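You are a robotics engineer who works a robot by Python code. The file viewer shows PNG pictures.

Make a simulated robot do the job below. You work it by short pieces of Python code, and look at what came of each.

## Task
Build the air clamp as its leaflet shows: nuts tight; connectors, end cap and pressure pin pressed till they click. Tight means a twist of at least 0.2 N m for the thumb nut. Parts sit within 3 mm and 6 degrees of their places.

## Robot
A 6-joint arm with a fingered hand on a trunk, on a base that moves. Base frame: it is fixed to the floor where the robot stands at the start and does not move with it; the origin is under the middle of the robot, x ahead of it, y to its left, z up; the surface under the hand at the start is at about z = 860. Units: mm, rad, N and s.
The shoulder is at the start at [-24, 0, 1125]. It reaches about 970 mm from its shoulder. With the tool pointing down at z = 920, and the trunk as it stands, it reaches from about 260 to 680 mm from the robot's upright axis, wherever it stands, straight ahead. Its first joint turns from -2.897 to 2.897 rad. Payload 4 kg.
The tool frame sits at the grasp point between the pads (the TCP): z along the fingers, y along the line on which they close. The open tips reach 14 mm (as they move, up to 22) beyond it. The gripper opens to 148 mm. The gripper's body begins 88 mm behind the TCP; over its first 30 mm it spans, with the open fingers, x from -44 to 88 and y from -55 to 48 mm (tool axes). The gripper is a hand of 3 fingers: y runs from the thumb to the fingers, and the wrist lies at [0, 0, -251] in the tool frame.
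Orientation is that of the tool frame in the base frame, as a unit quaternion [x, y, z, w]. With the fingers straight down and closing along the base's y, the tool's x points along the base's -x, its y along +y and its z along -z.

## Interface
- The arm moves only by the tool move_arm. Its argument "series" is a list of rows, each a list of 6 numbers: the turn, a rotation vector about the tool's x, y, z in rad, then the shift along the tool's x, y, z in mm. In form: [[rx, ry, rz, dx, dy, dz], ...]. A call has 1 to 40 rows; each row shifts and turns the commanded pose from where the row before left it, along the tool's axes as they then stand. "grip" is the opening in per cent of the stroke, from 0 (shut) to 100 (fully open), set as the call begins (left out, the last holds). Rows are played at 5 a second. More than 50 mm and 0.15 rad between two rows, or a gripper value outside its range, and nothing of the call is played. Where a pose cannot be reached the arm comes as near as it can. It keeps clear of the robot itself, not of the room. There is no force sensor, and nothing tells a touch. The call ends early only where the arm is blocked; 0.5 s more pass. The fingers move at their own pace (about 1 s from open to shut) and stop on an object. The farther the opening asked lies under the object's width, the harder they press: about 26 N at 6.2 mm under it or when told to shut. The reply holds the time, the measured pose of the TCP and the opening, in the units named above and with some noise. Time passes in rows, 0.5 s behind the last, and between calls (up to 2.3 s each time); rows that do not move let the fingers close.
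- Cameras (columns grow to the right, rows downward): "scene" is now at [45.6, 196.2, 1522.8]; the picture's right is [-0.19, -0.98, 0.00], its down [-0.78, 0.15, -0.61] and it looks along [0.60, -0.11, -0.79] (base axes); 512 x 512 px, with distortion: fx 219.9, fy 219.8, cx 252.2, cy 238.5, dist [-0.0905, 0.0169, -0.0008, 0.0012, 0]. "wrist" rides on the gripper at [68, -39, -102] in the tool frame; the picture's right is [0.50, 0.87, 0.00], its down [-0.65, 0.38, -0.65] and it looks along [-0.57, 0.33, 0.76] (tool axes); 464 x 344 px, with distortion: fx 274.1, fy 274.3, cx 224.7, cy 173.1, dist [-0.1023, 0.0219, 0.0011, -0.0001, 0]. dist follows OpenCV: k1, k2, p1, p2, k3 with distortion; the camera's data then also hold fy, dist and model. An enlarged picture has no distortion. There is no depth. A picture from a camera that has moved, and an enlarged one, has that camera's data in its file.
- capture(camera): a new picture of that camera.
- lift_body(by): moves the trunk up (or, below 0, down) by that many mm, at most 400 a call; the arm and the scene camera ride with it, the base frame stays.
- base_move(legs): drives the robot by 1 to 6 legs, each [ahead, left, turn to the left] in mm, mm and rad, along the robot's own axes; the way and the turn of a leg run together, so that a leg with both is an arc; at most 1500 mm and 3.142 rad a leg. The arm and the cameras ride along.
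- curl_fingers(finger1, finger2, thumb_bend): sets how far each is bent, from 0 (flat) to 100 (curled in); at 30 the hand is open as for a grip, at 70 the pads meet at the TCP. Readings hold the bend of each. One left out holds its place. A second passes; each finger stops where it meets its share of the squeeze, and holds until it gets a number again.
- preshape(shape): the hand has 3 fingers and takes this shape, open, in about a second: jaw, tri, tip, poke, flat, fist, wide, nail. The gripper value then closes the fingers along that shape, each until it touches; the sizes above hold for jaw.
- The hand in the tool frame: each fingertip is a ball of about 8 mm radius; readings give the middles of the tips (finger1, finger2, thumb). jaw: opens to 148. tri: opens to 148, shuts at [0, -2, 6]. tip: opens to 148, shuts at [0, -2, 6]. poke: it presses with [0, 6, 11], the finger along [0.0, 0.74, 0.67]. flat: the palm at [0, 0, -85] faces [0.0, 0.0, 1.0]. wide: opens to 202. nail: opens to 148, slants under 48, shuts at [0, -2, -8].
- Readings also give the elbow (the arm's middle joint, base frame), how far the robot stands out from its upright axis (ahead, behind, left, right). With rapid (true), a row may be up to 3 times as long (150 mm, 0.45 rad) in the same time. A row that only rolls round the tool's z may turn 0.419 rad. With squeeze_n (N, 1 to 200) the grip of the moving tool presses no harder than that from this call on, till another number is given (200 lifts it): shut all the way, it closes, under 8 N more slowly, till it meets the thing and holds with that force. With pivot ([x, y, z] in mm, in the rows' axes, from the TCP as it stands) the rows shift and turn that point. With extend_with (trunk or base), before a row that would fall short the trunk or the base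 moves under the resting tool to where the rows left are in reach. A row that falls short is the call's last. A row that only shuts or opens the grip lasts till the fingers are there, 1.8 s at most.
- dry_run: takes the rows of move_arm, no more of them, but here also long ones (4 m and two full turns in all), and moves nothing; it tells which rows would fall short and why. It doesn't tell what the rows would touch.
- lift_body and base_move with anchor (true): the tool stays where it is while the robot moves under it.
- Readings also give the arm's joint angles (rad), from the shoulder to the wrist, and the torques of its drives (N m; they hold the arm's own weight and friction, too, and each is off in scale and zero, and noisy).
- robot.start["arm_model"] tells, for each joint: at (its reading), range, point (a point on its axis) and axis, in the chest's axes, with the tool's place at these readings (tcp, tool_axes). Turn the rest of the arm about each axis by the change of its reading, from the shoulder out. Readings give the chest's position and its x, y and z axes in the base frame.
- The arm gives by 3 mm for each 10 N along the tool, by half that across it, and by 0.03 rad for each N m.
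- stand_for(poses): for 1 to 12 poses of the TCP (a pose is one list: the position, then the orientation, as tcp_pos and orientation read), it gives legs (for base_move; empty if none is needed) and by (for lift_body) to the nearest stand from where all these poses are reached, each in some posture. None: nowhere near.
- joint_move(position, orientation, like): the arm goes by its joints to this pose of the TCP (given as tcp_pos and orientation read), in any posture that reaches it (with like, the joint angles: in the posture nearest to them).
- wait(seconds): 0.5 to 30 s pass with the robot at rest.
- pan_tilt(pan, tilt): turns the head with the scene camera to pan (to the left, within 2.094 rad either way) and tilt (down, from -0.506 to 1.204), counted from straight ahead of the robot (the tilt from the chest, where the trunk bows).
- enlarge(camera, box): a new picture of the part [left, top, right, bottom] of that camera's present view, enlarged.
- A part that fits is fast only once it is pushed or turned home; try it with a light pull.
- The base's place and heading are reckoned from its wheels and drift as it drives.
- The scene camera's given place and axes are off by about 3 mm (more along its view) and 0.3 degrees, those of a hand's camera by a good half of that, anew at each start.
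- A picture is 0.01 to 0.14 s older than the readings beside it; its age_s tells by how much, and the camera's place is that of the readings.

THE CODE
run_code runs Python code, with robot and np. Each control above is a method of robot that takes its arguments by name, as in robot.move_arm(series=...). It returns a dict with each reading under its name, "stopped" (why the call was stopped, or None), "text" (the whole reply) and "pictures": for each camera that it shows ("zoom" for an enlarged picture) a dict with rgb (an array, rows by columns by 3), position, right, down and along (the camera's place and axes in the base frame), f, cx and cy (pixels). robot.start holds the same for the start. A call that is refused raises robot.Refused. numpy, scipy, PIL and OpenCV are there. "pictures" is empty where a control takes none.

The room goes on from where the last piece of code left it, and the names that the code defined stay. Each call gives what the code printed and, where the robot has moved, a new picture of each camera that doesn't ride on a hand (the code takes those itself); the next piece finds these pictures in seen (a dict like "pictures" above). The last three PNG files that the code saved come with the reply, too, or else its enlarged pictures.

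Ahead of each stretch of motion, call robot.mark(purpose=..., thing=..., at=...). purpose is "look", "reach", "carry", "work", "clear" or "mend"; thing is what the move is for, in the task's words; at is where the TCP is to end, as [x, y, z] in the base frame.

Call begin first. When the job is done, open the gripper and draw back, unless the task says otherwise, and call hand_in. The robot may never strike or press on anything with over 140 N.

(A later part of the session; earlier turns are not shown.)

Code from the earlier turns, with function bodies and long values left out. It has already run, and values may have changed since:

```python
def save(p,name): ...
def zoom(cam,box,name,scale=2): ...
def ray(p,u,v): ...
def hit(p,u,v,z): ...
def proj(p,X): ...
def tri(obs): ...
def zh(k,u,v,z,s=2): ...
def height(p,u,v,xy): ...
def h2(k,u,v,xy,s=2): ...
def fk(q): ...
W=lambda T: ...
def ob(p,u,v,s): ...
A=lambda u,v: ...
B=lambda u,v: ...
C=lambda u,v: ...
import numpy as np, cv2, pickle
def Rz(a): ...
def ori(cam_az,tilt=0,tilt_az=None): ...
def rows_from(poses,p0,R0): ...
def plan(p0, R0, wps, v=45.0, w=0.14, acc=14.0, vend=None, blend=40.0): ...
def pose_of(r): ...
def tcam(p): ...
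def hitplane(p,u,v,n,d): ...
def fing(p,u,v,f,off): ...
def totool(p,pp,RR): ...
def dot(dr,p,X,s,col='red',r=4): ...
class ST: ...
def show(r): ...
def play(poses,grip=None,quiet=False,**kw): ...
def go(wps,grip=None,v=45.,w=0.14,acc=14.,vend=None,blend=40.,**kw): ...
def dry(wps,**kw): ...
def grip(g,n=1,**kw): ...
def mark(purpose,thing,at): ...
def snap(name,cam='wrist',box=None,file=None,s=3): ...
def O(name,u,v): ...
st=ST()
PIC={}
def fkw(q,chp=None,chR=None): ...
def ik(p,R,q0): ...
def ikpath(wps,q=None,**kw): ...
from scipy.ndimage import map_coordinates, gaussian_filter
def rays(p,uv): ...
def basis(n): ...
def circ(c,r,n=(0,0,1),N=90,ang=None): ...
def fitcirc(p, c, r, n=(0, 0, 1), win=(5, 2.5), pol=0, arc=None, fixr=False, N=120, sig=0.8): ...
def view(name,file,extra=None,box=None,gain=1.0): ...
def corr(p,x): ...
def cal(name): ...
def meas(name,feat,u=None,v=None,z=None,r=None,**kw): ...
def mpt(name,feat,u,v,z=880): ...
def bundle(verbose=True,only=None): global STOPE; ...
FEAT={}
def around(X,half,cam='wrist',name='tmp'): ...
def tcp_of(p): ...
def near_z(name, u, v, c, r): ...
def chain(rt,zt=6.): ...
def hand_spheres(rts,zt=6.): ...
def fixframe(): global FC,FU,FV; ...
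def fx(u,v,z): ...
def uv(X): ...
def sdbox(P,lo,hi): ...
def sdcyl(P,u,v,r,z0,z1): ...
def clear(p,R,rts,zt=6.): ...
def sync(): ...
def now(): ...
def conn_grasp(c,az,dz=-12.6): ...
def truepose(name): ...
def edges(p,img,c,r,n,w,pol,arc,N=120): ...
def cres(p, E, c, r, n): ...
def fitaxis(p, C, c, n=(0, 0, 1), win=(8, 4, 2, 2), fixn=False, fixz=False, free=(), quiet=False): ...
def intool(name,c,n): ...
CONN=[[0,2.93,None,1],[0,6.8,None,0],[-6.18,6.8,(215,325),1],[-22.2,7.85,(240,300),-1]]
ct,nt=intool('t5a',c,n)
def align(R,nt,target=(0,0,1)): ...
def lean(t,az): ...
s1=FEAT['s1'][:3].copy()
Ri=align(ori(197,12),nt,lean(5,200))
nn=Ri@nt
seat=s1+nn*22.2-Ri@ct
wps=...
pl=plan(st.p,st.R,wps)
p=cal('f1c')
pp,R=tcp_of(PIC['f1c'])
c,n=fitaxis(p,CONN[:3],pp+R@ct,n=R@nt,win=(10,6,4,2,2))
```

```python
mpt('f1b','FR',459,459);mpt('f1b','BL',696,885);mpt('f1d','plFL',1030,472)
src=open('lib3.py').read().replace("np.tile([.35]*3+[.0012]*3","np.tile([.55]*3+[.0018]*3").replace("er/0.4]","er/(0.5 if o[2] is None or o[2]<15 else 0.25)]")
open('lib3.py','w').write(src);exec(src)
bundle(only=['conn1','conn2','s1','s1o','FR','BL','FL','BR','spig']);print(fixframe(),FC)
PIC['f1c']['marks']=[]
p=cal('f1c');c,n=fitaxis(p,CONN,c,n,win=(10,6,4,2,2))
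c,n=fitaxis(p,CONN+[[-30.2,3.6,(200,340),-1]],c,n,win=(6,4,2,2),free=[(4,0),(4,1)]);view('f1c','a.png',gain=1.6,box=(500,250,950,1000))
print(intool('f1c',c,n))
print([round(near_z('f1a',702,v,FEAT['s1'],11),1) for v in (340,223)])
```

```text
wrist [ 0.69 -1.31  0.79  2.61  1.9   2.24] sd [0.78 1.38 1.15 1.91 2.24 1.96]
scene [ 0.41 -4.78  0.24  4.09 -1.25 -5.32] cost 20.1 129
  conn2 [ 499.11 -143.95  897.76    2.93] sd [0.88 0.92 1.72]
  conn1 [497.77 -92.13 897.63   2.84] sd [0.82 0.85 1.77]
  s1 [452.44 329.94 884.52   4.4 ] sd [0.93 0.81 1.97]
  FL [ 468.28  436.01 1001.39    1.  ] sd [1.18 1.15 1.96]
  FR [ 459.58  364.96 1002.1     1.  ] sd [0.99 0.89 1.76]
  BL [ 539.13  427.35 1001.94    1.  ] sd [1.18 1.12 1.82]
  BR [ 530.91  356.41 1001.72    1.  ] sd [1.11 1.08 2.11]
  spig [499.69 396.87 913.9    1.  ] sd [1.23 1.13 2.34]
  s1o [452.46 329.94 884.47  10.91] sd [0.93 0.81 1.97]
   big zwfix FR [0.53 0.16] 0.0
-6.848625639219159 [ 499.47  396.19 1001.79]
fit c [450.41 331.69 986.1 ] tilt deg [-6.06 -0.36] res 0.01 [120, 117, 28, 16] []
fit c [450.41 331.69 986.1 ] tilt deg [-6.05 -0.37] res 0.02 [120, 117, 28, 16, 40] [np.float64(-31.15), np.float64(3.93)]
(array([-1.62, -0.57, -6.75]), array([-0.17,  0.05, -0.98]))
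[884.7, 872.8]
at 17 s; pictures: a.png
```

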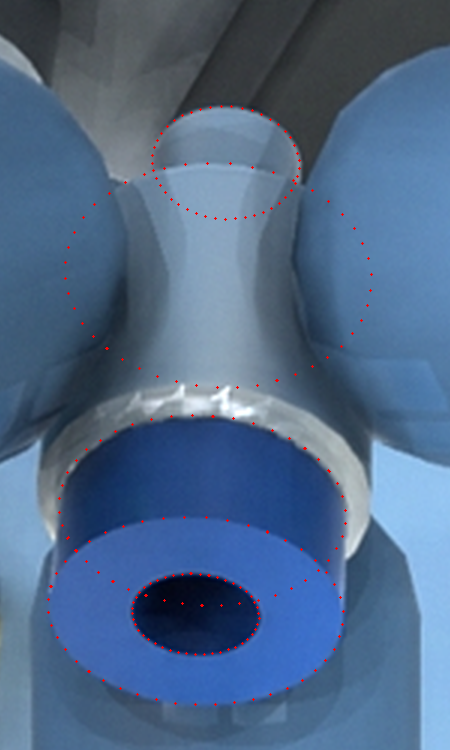

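```python
ct,nt=intool('f1c',c,n)
s1=FEAT['s1'][:3].copy()
tipt=ct-32*nt
pp,R=truepose('f1c');tipw=pp+R@tipt;print(tipw,s1,pp-st.p)
err=pp-st.p
d=s1+[0,0,4]-tipw
tgt=st.p+d+0.4*err
print(tgt,clear(tgt,R,14,4),clear(tgt-[0,0,12],R,14,4))
mark('carry','connector',tgt-[0,0,12])
go([(tgt,st.R)],v=25,acc=10,vend=4)
def conn_look(name,sock):
    global ct,nt
    snap(name,box=[150,75,290,180]);p=cal(name);pp,R=tcp_of(PIC[name])
    c,n=fitaxis(p,CONN+[[-31.15,3.93,(215,325),-1]],pp+R@ct,R@nt,win=(8,4,2,2));ct,nt=intool(name,c,n)
    print('in tool',ct,nt,'pose err',pp-st.p)
    return p,c,n
p,c,n=conn_look('f2','s1');view('f2','a.png',extra=[(circ(s1,4.4),'yellow'),(circ(s1,10.9),'yellow')])
```

```text
[453.8  331.9  954.28] [452.44 329.94 884.52] [-0.69  2.32  0.33]
[450.01 329.38 913.29] [('post', (5.3, 'p')), ('FR', (9.1, 'p')), ('block', (13.8, 'f'))] [('post', (5.3, 'p')), ('FR', (5.7, 'p')), ('block', (7.8, 'f'))]
t 18.8 tcp [450.5 329.9 912.2] err [ 0.49  0.52 -1.09] rot err deg [-0.07  0.46  0.06] w 19.0 stopped None
  tips [[10.9, 5.5, 3.6], [-11.4, 6.2, 4.0], [0.4, -13.6, 4.5]] q [-0.539, 0.335, 0.0, 2.238, -0.857, 0.368, 0.318] tau [-1.04, -19.41, -0.46, -3.62, -0.34, 0.17, -0.08]
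fit c [452.   330.14 918.4 ] tilt deg [-5.58 -2.19] res 0.01 [120, 93, 27, 14, 32] []
in tool [-2.06 -0.83 -6.27] [-0.19  0.03 -0.98] pose err [ 2.04  2.16 -1.39]
at 19 s; pictures: scene, a.png
```

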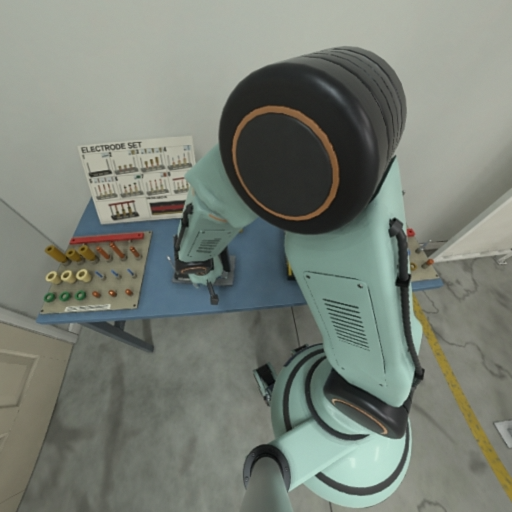

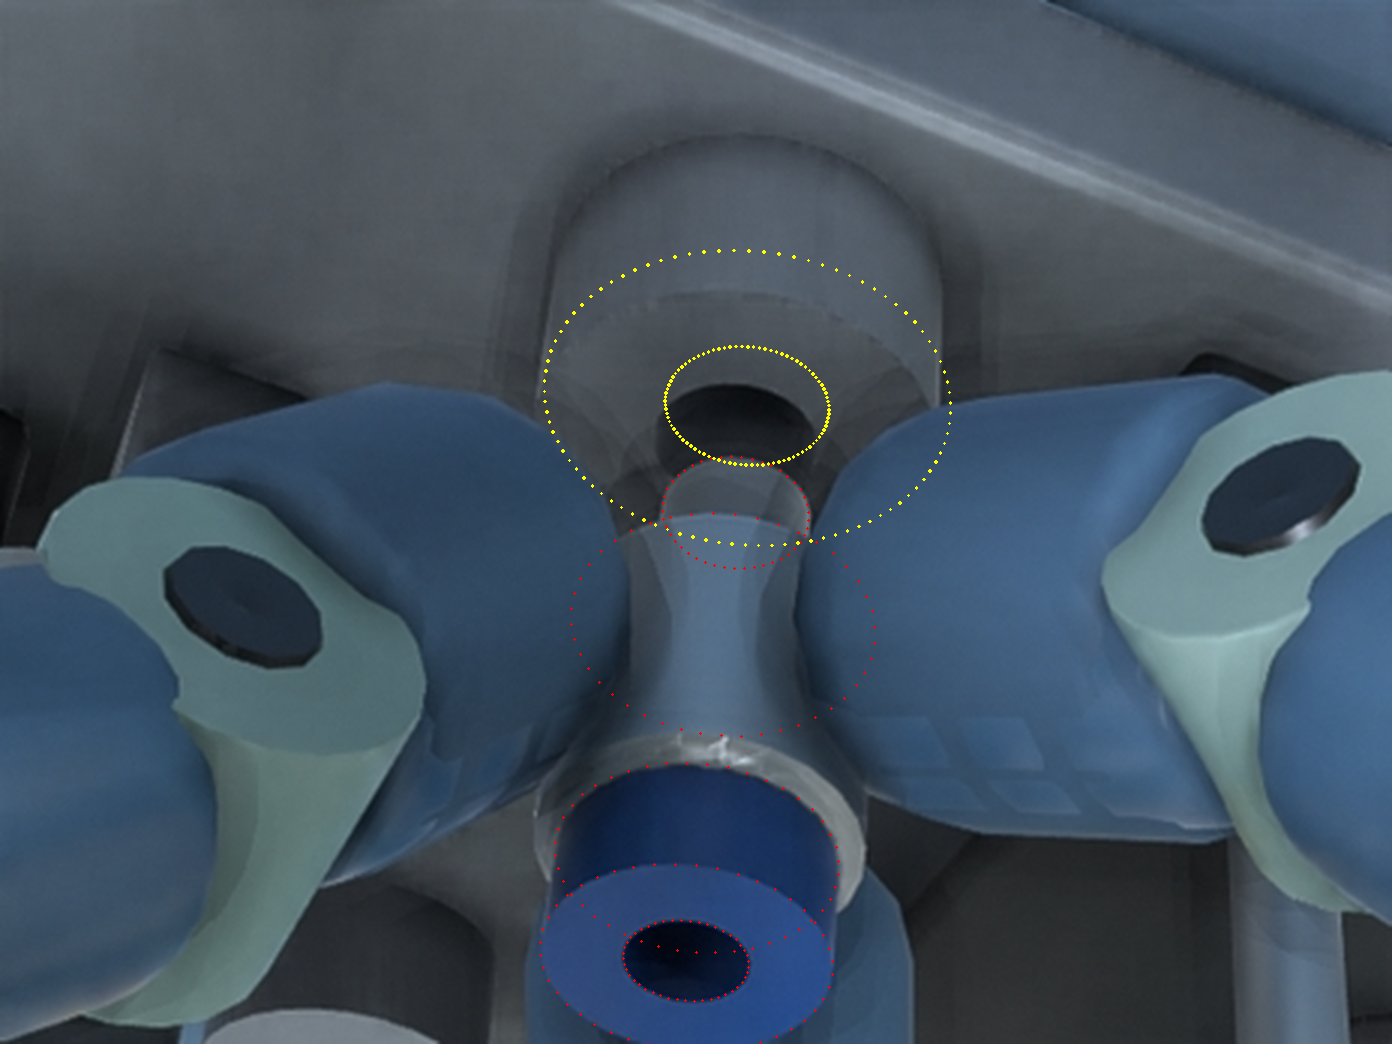

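```python
SOCK=[[0,4.4,None,1],[0,10.93,None,-1],[-12,10.93,(185,355),0]]
PIC['f1a']['marks']=[]
cs,_=fitaxis(cal('f1a'),SOCK,s1,fixn=True,free=[(0,1),(2,0)])
snap('f2z',box=[185,80,265,140])
p=cal('f2z')
S2=[[0,4.4,(180,350),1],[0,10.93,(215,335),0],[-11.9,10.93,(180,360),0]]
o,d=ray(cal('f2'),*O('f2',737,443)[1:]);g0=o+d*((s1-o)@d)
cs,_=fitaxis(p,S2,g0,fixn=True,win=(8,4,2,2))
view('f2z','a.png',gain=1.8)
tipw=c-32*n
print('tip-sock',tipw-cs,'cam az dir',R@[.866,-.5,0])
meas('f1s','s1',798,981,pol=1,win=(2,1.5))
```

```text
fit c [452.77 330.03 883.99] tilt deg [0. 0.] res 0.00 [120, 120, 53] [np.float64(4.42), np.float64(-11.98)]
fit c [454.07 330.73 883.3 ] tilt deg [0. 0.] res 0.24 [55, 30, 49] []
tip-sock [1.04 0.63 3.27] cam az dir [-0.92 -0.29 -0.28]
f1s s1 [452.54 329.79 884.52] r 4.27 res 0.10 n 120
at 19 s; pictures: a.png
```

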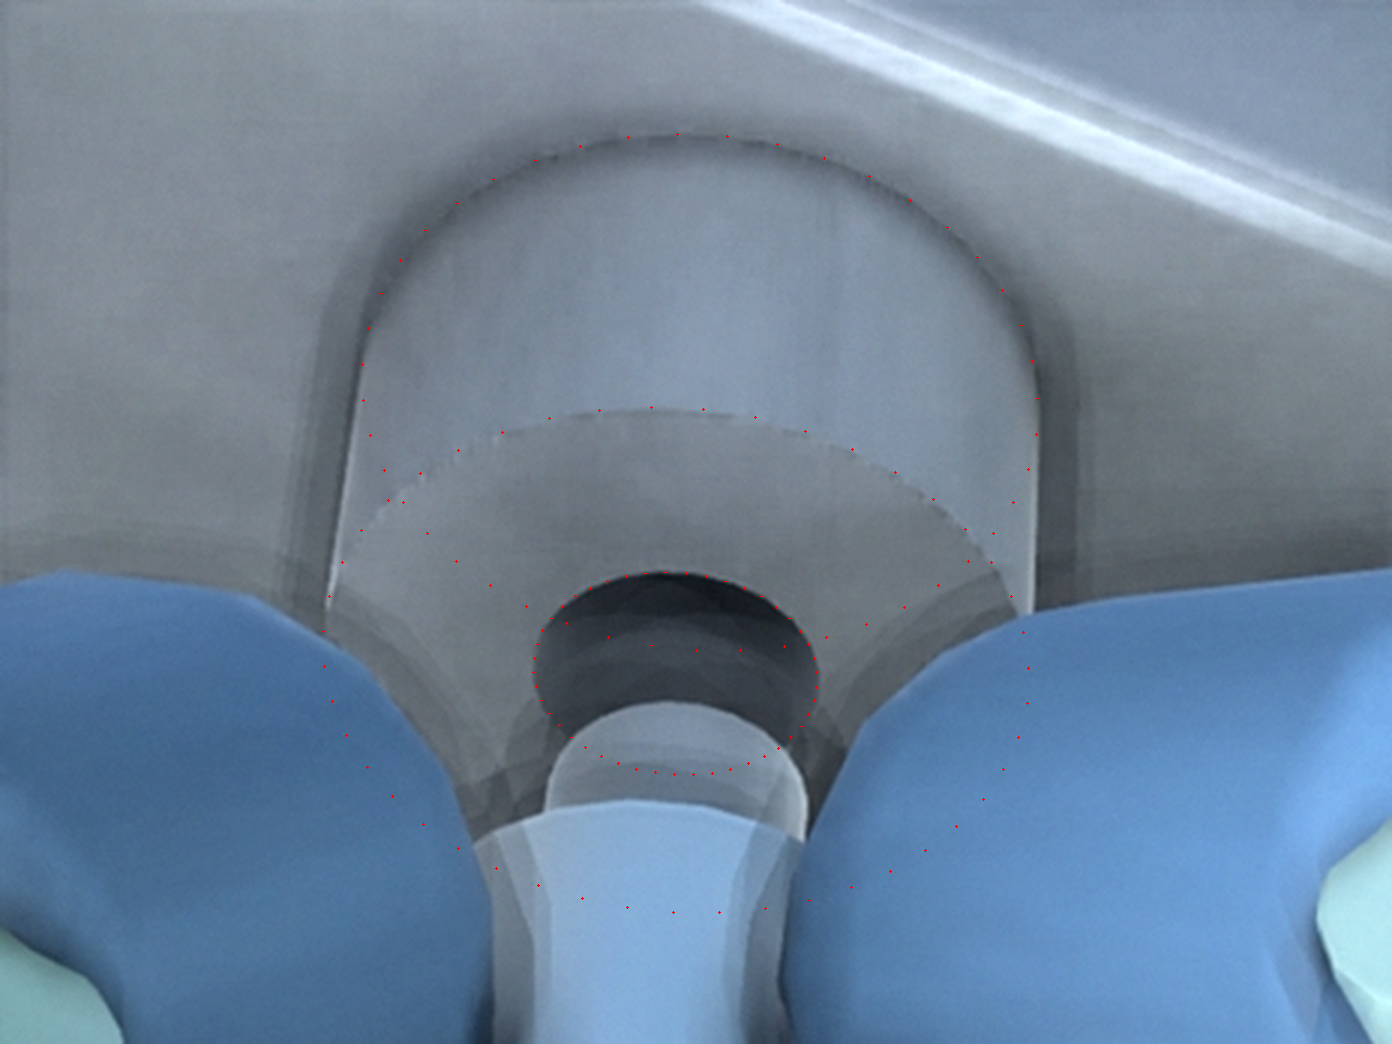

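```python
mark('carry','connector',st.p+[-1,-.6,-7])
p0=st.p.copy()
play([(p0+d,st.R) for d in ([-.7,-.4,-.5],[-1.0,-.6,-1.5],[-1.0,-.6,-3],[-.9,-.55,-4.8],[-.75,-.5,-6.5])])
p,c,n=conn_look('f3','s1');snap('f3z',box=[185,80,265,140]);p=cal('f3z')
cs,_=fitaxis(p,[[0,4.4,(200,340),1]]+S2[1:],c-28*n,fixn=True,win=(14,8,4,2,2));print(c-32*n-cs)
view('f3z','a.png',gain=1.8);view('f3','b.png')
```

```text
t 20.0 tcp [449.3 330.2 907.1] err [0.04 1.32 0.31] rot err deg [-0.08  0.35  0.06] w 18.3 stopped None
  tips [[10.8, 7.7, 3.4], [-12.5, 6.3, 4.6], [-0.5, -13.4, 4.7]] q [-0.539, 0.346, 0.0, 2.246, -0.895, 0.358, 0.358] tau [-0.95, -18.78, -0.58, -3.0, -0.12, 0.2, -0.11]
fit c [449.59 329.47 913.24] tilt deg [-8.3  -3.66] res 0.02 [120, 95, 30, 15, 9] []
in tool [-1.44 -1.27 -6.55] [-0.15 -0.01 -0.99] pose err [ 1.14  2.27 -0.12]
fit c [453.3  331.27 884.15] tilt deg [0. 0.] res 0.39 [29, 25, 48] []
[ 0.93  0.25 -2.51]
at 20 s; pictures: scene, a.png, b.png
```

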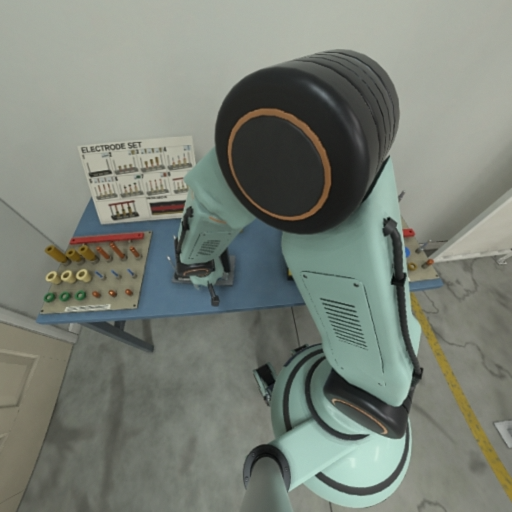

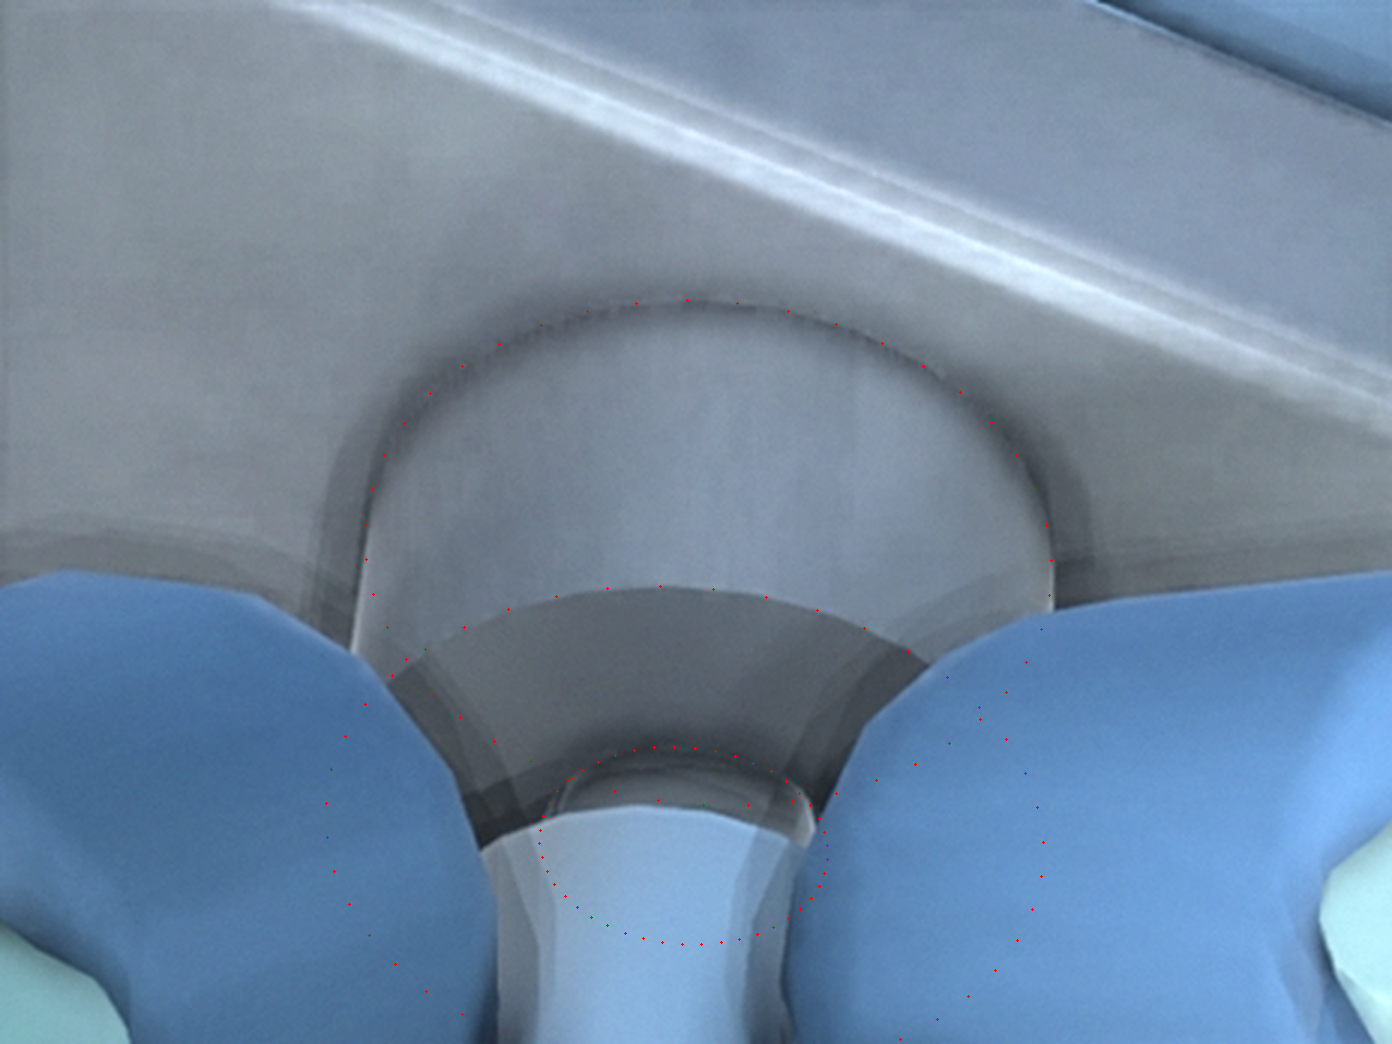

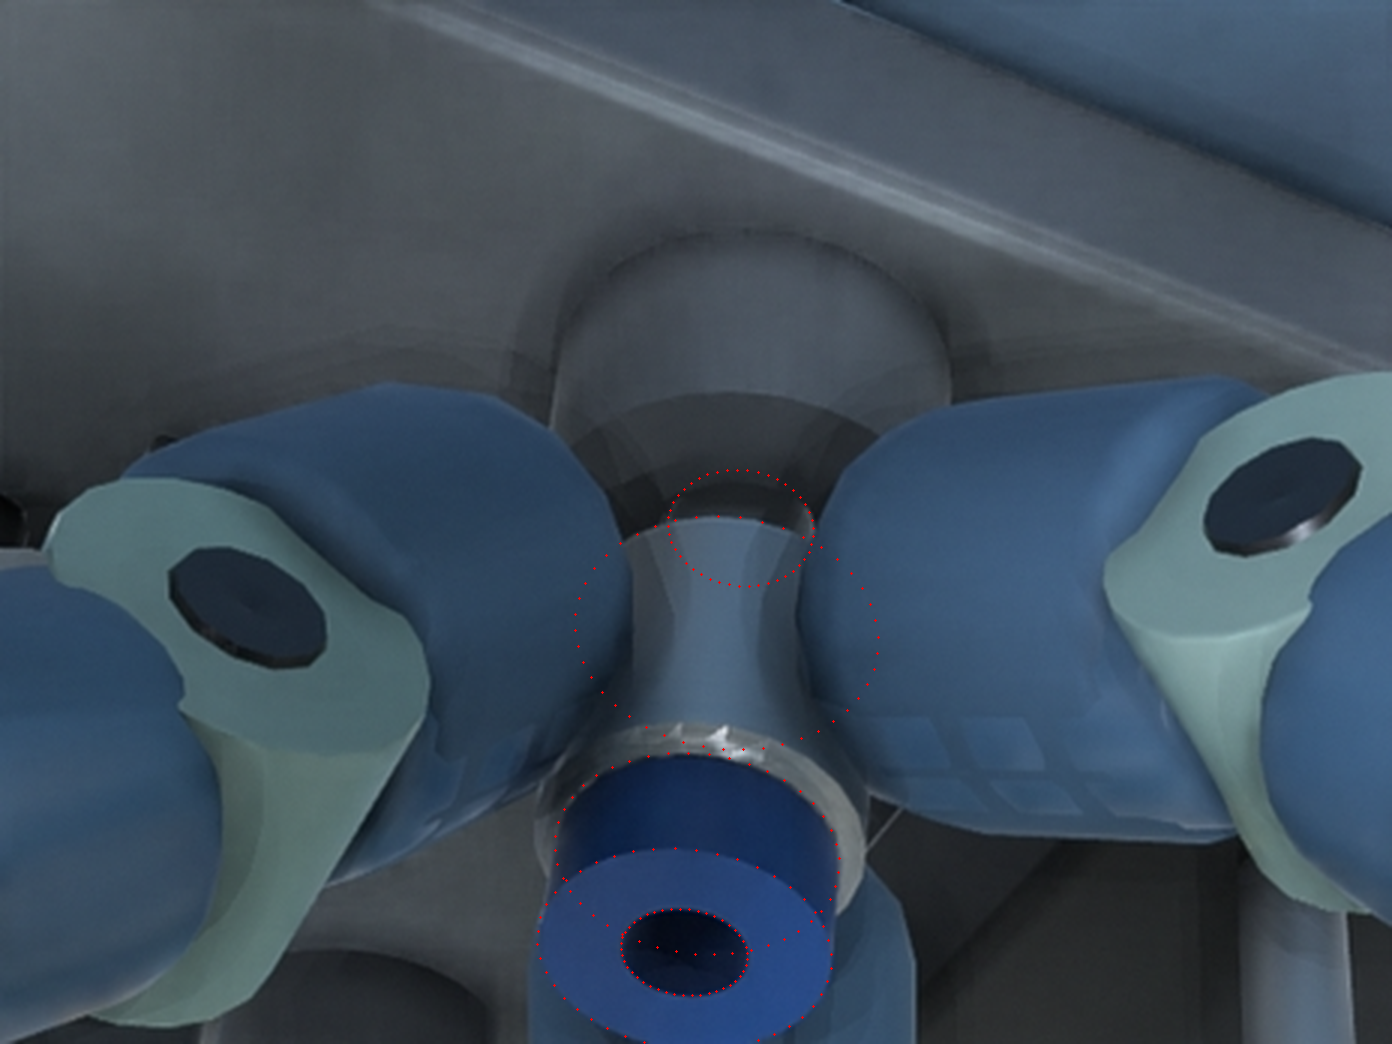

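```python
mark('work','connector',st.p+[1.6,1,-6])
p0=st.p.copy()
play([(p0+d,st.R) for d in ([.8,.5,-.6],[1.4,.9,-1.8],[1.6,1.0,-3.2],[1.6,1.0,-4.7],[1.6,1,-6])])
snap('f4',box=[150,75,290,180]);p=cal('f4');pp,R=tcp_of(PIC['f4'])
c,n=fitaxis(p,CONN,pp+R@ct,R@nt,win=(12,8,4,2,2));ct,nt=intool('f4',c,n);print(ct,nt)
snap('f4z',box=[185,80,265,140]);p=cal('f4z')
cs,_=fitaxis(p,S2[1:],c-24*n,fixn=True,win=(20,14,8,4,2,2));print(c-32*n-cs)
view('f4z','a.png',gain=1.8);view('f4','b.png')
```

```text
t 21.2 tcp [450.9 330.1 903.9] err [0.04 0.22 3.11] rot err deg [-0.1   0.34  0.17] w 18.4 stopped None
  tips [[11.4, 6.2, 4.1], [-12.5, 6.3, 4.6], [-0.5, -14.6, 4.3]] q [-0.536, 0.358, 0.0, 2.243, -0.911, 0.351, 0.37] tau [-0.3, -16.23, -0.49, -2.9, -0.3, 0.06, -0.1]
fit c [450.26 328.86 910.49] tilt deg [-5.66 -3.01] res 0.02 [120, 86, 30, 15] []
[-1.98 -0.98 -6.95] [-0.19  0.01 -0.98]
fit c [452.39 330.29 884.1 ] tilt deg [0. 0.] res 0.26 [25, 45] []
[ 1.03  0.25 -5.4 ]
at 21 s; pictures: scene, a.png, b.png
```

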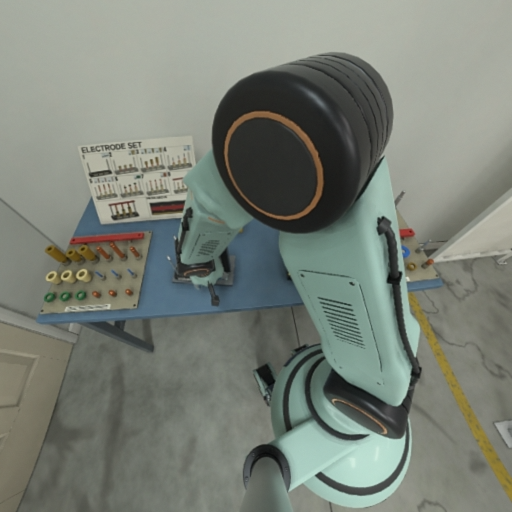

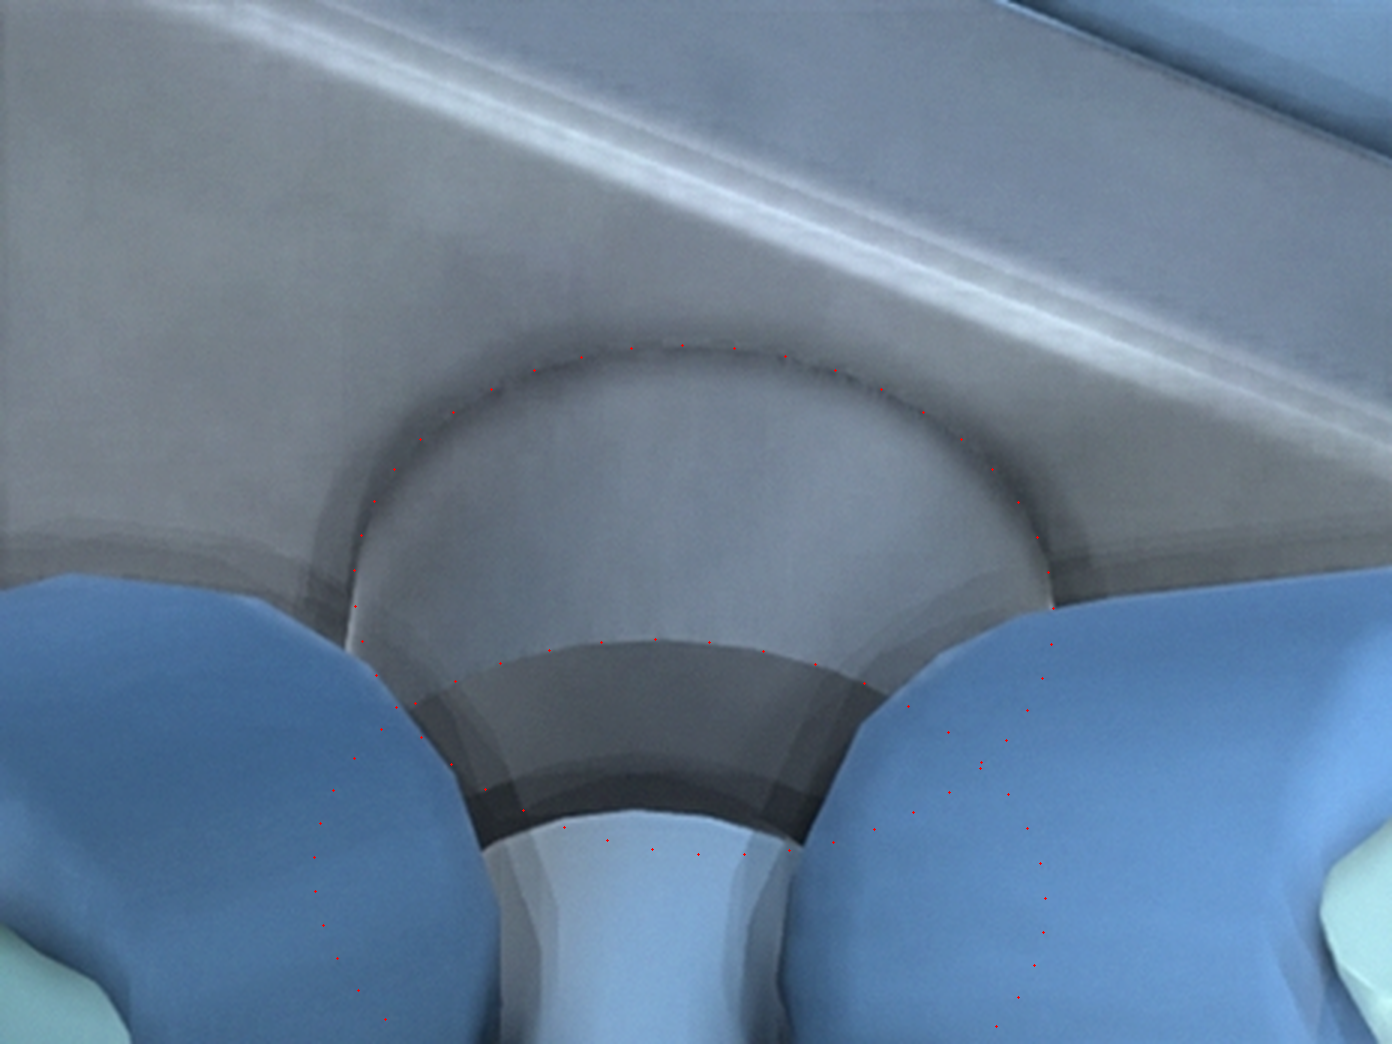

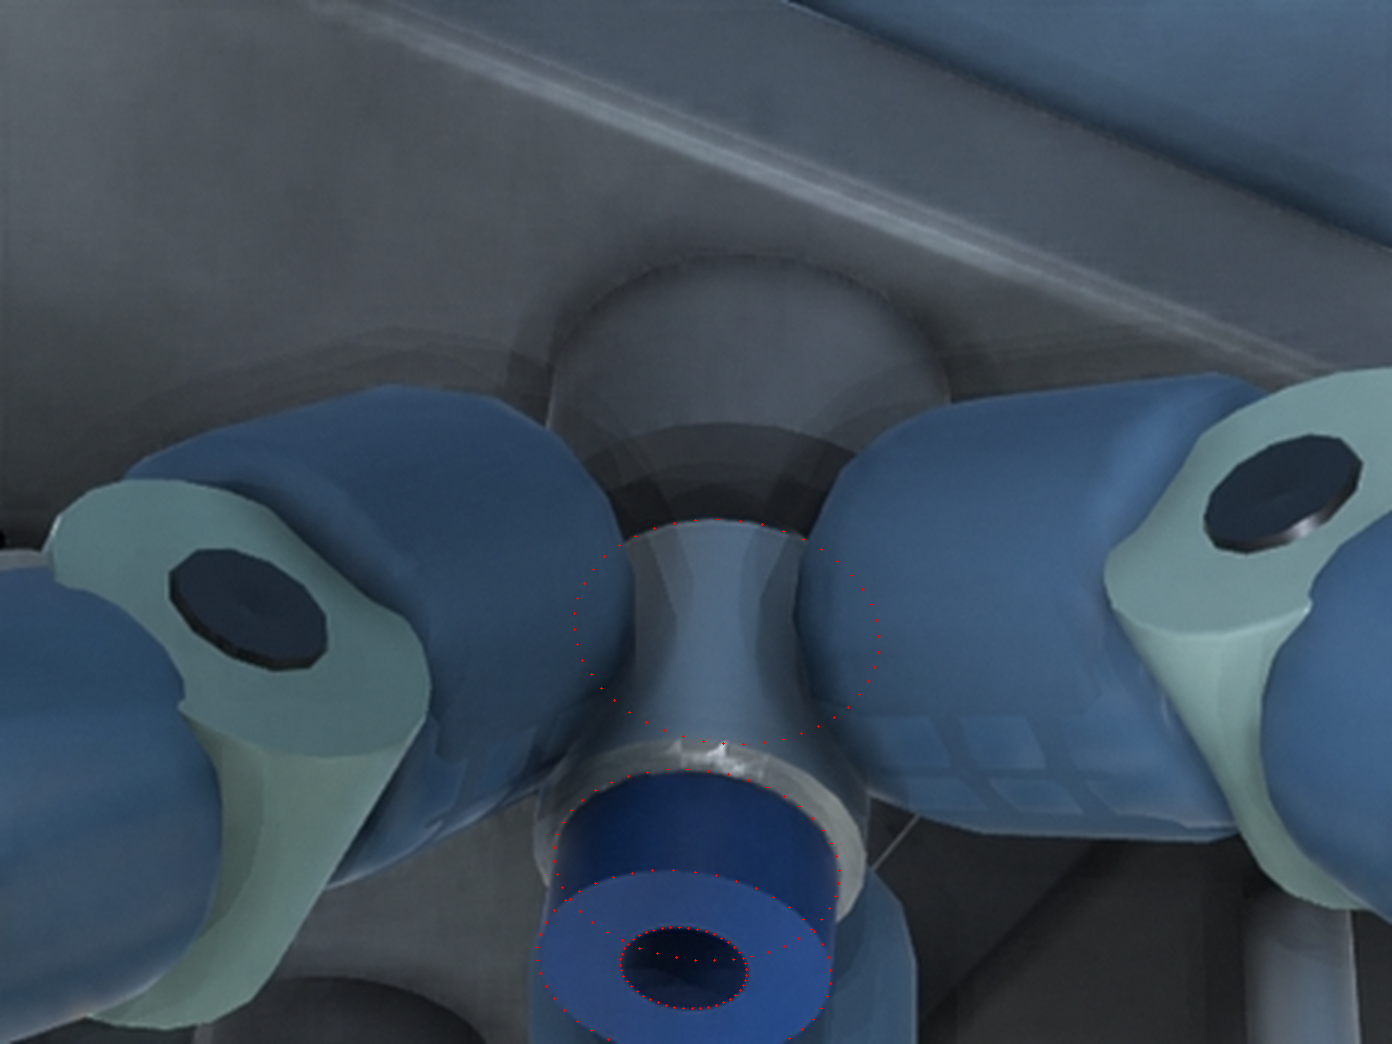

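```python
mark('work','connector',st.p+[1.6,1,-4.5])
p0=st.p.copy()
play([(p0+d,st.R) for d in ([.9,.5,0],[1.5,.9,-.8],[1.7,1.0,-2],[1.7,1.0,-3.3],[1.7,1,-4.5])])
def seat_look(nm):
    global ct,nt
    snap(nm,box=[150,75,290,180]);p=cal(nm);pp,R=tcp_of(PIC[nm])
    c,n=fitaxis(p,CONN,pp+R@ct,R@nt,win=(12,8,4,2,2));ct,nt=intool(nm,c,n);print(ct,nt)
    snap(nm+'z',box=[185,80,265,140]);p=cal(nm+'z')
    cs,_=fitaxis(p,S2[1:],c-23*n,fixn=True,win=(20,14,8,4,2,2));print('top-sock',c-cs,'tip',c-32*n-cs)
    view(nm+'z','a.png',gain=1.8);view(nm,'b.png');return c,n,cs
c,n,cs=seat_look('f5')
```

```text
t 22.4 tcp [450.8 330.2 900.9] err [-1.76 -0.68  4.61] rot err deg [0.04 0.45 0.08] w 19.7 stopped None
  tips [[11.0, 6.0, 3.6], [-12.5, 6.3, 4.6], [-0.5, -14.6, 4.3]] q [-0.532, 0.367, 0.0, 2.238, -0.92, 0.346, 0.379] tau [0.33, -13.04, -0.43, -2.53, -0.28, 0.05, -0.1]
fit c [452.13 330.28 908.44] tilt deg [-3.27 -2.12] res 0.02 [120, 79, 28, 15] []
[-2.61 -0.61 -7.52] [-0.23  0.04 -0.97]
fit c [456.98 332.08 879.75] tilt deg [0. 0.] res 0.27 [23, 37] []
top-sock [-4.85 -1.8  28.69] tip [-3.03 -0.62 -3.24]
at 22 s; pictures: scene, a.png, b.png
```

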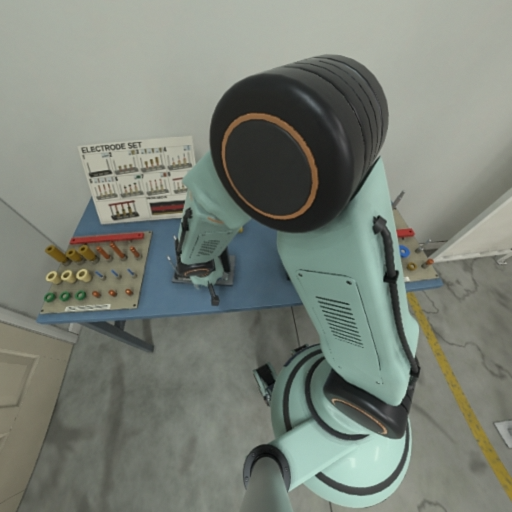

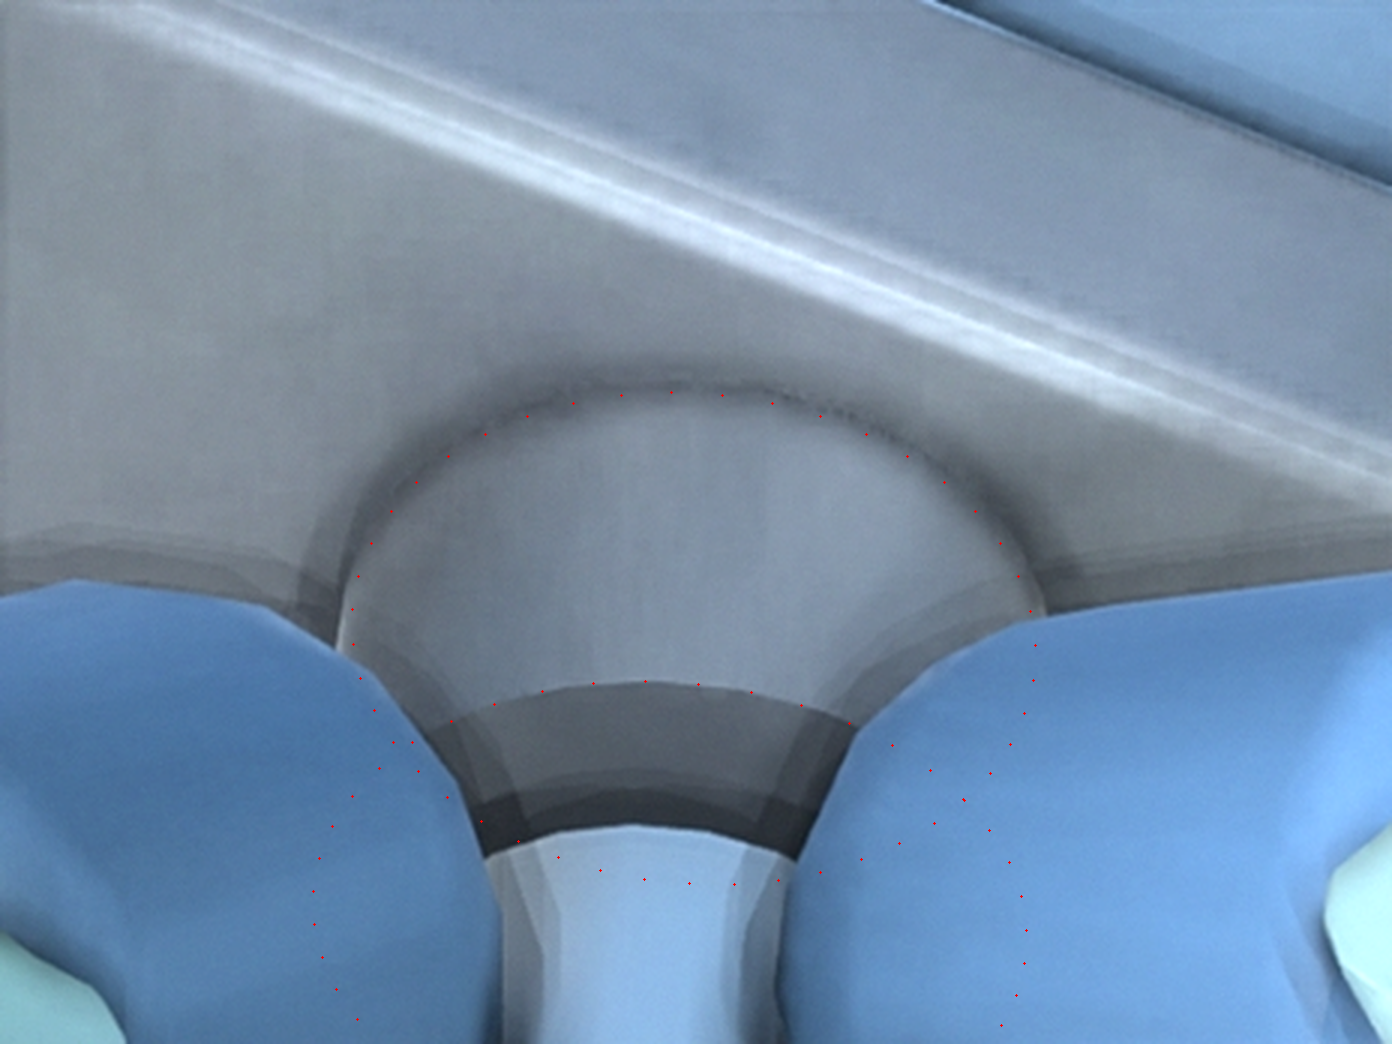

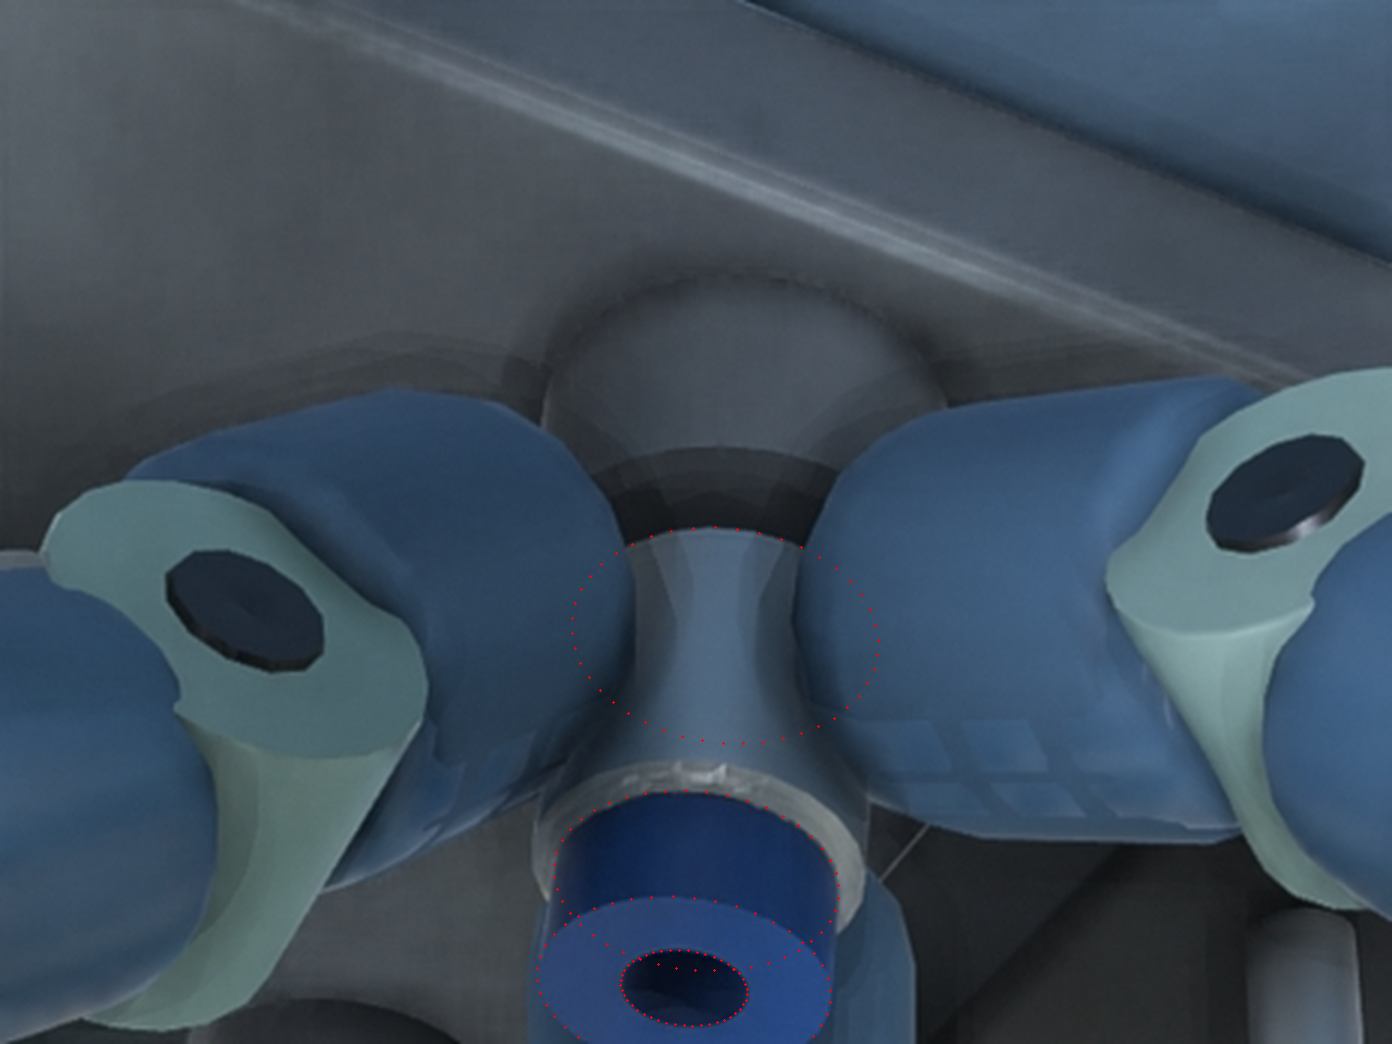

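```python
def gap_of(nm,c,n):
    p=cal(nm);img=gaussian_filter(p['rgb'].astype(float),(.8,.8,0));ax=c-26*n
    best=None
    for g_ in np.arange(-1,6,.1):
        cs=np.r_[ax[:2],(c-22.2*n)[2]-g_];X=circ(cs,10.93,N=120);q=proj(p,X);qc=proj(p,cs);an=np.degrees(np.arctan2(*(q-qc).T[::-1]))%360;m=(an>245)&(an<295)
        a=map_coordinates(img.sum(2),[q[m,1]-1.5,q[m,0]],order=1).mean()-map_coordinates(img.sum(2),[q[m,1]+1.5,q[m,0]],order=1).mean()
        if g_>=-1 and (best is None or a>best[0]):best=(a,g_)
    return round(best[1],1)
print(gap_of('f5z',c,n))
mark('work','connector',st.p+[.5,.5,-4.5])
p0=st.p.copy()
play([(p0+d,st.R) for d in ([.3,.3,-.5],[.5,.5,-1.8],[.5,.5,-3.2],[.5,.5,-4.5])],grip=0,squeeze_n=20)
c,n,cs=seat_look('f6');print(gap_of('f6z',c,n))
```

```text
3.2
t 23.4 tcp [450.8 332.  897.9] err [-2.26  0.62  6.11] rot err deg [0.04 0.45 0.08] w 22.1 stopped None
  tips [[9.0, 5.0, 1.0], [-11.8, 4.8, 3.2], [-0.5, -14.6, 4.3]] q [-0.534, 0.375, 0.0, 2.236, -0.934, 0.342, 0.394] tau [-0.55, -7.51, -0.5, -1.62, -0.04, -0.5, -0.05]
fit c [451.48 328.69 907.17] tilt deg [-3.93 -3.49] res 0.01 [91, 71, 28, 15] []
[-3.33 -1.71 -8.58] [-0.22  0.01 -0.98]
fit c [455.06 330.59 881.72] tilt deg [0. 0.] res 0.49 [19, 43] []
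top-sock [-3.57 -1.9  25.45] tip [-1.37  0.06 -6.41]
1.6
at 23 s; pictures: scene, a.png, b.png
```

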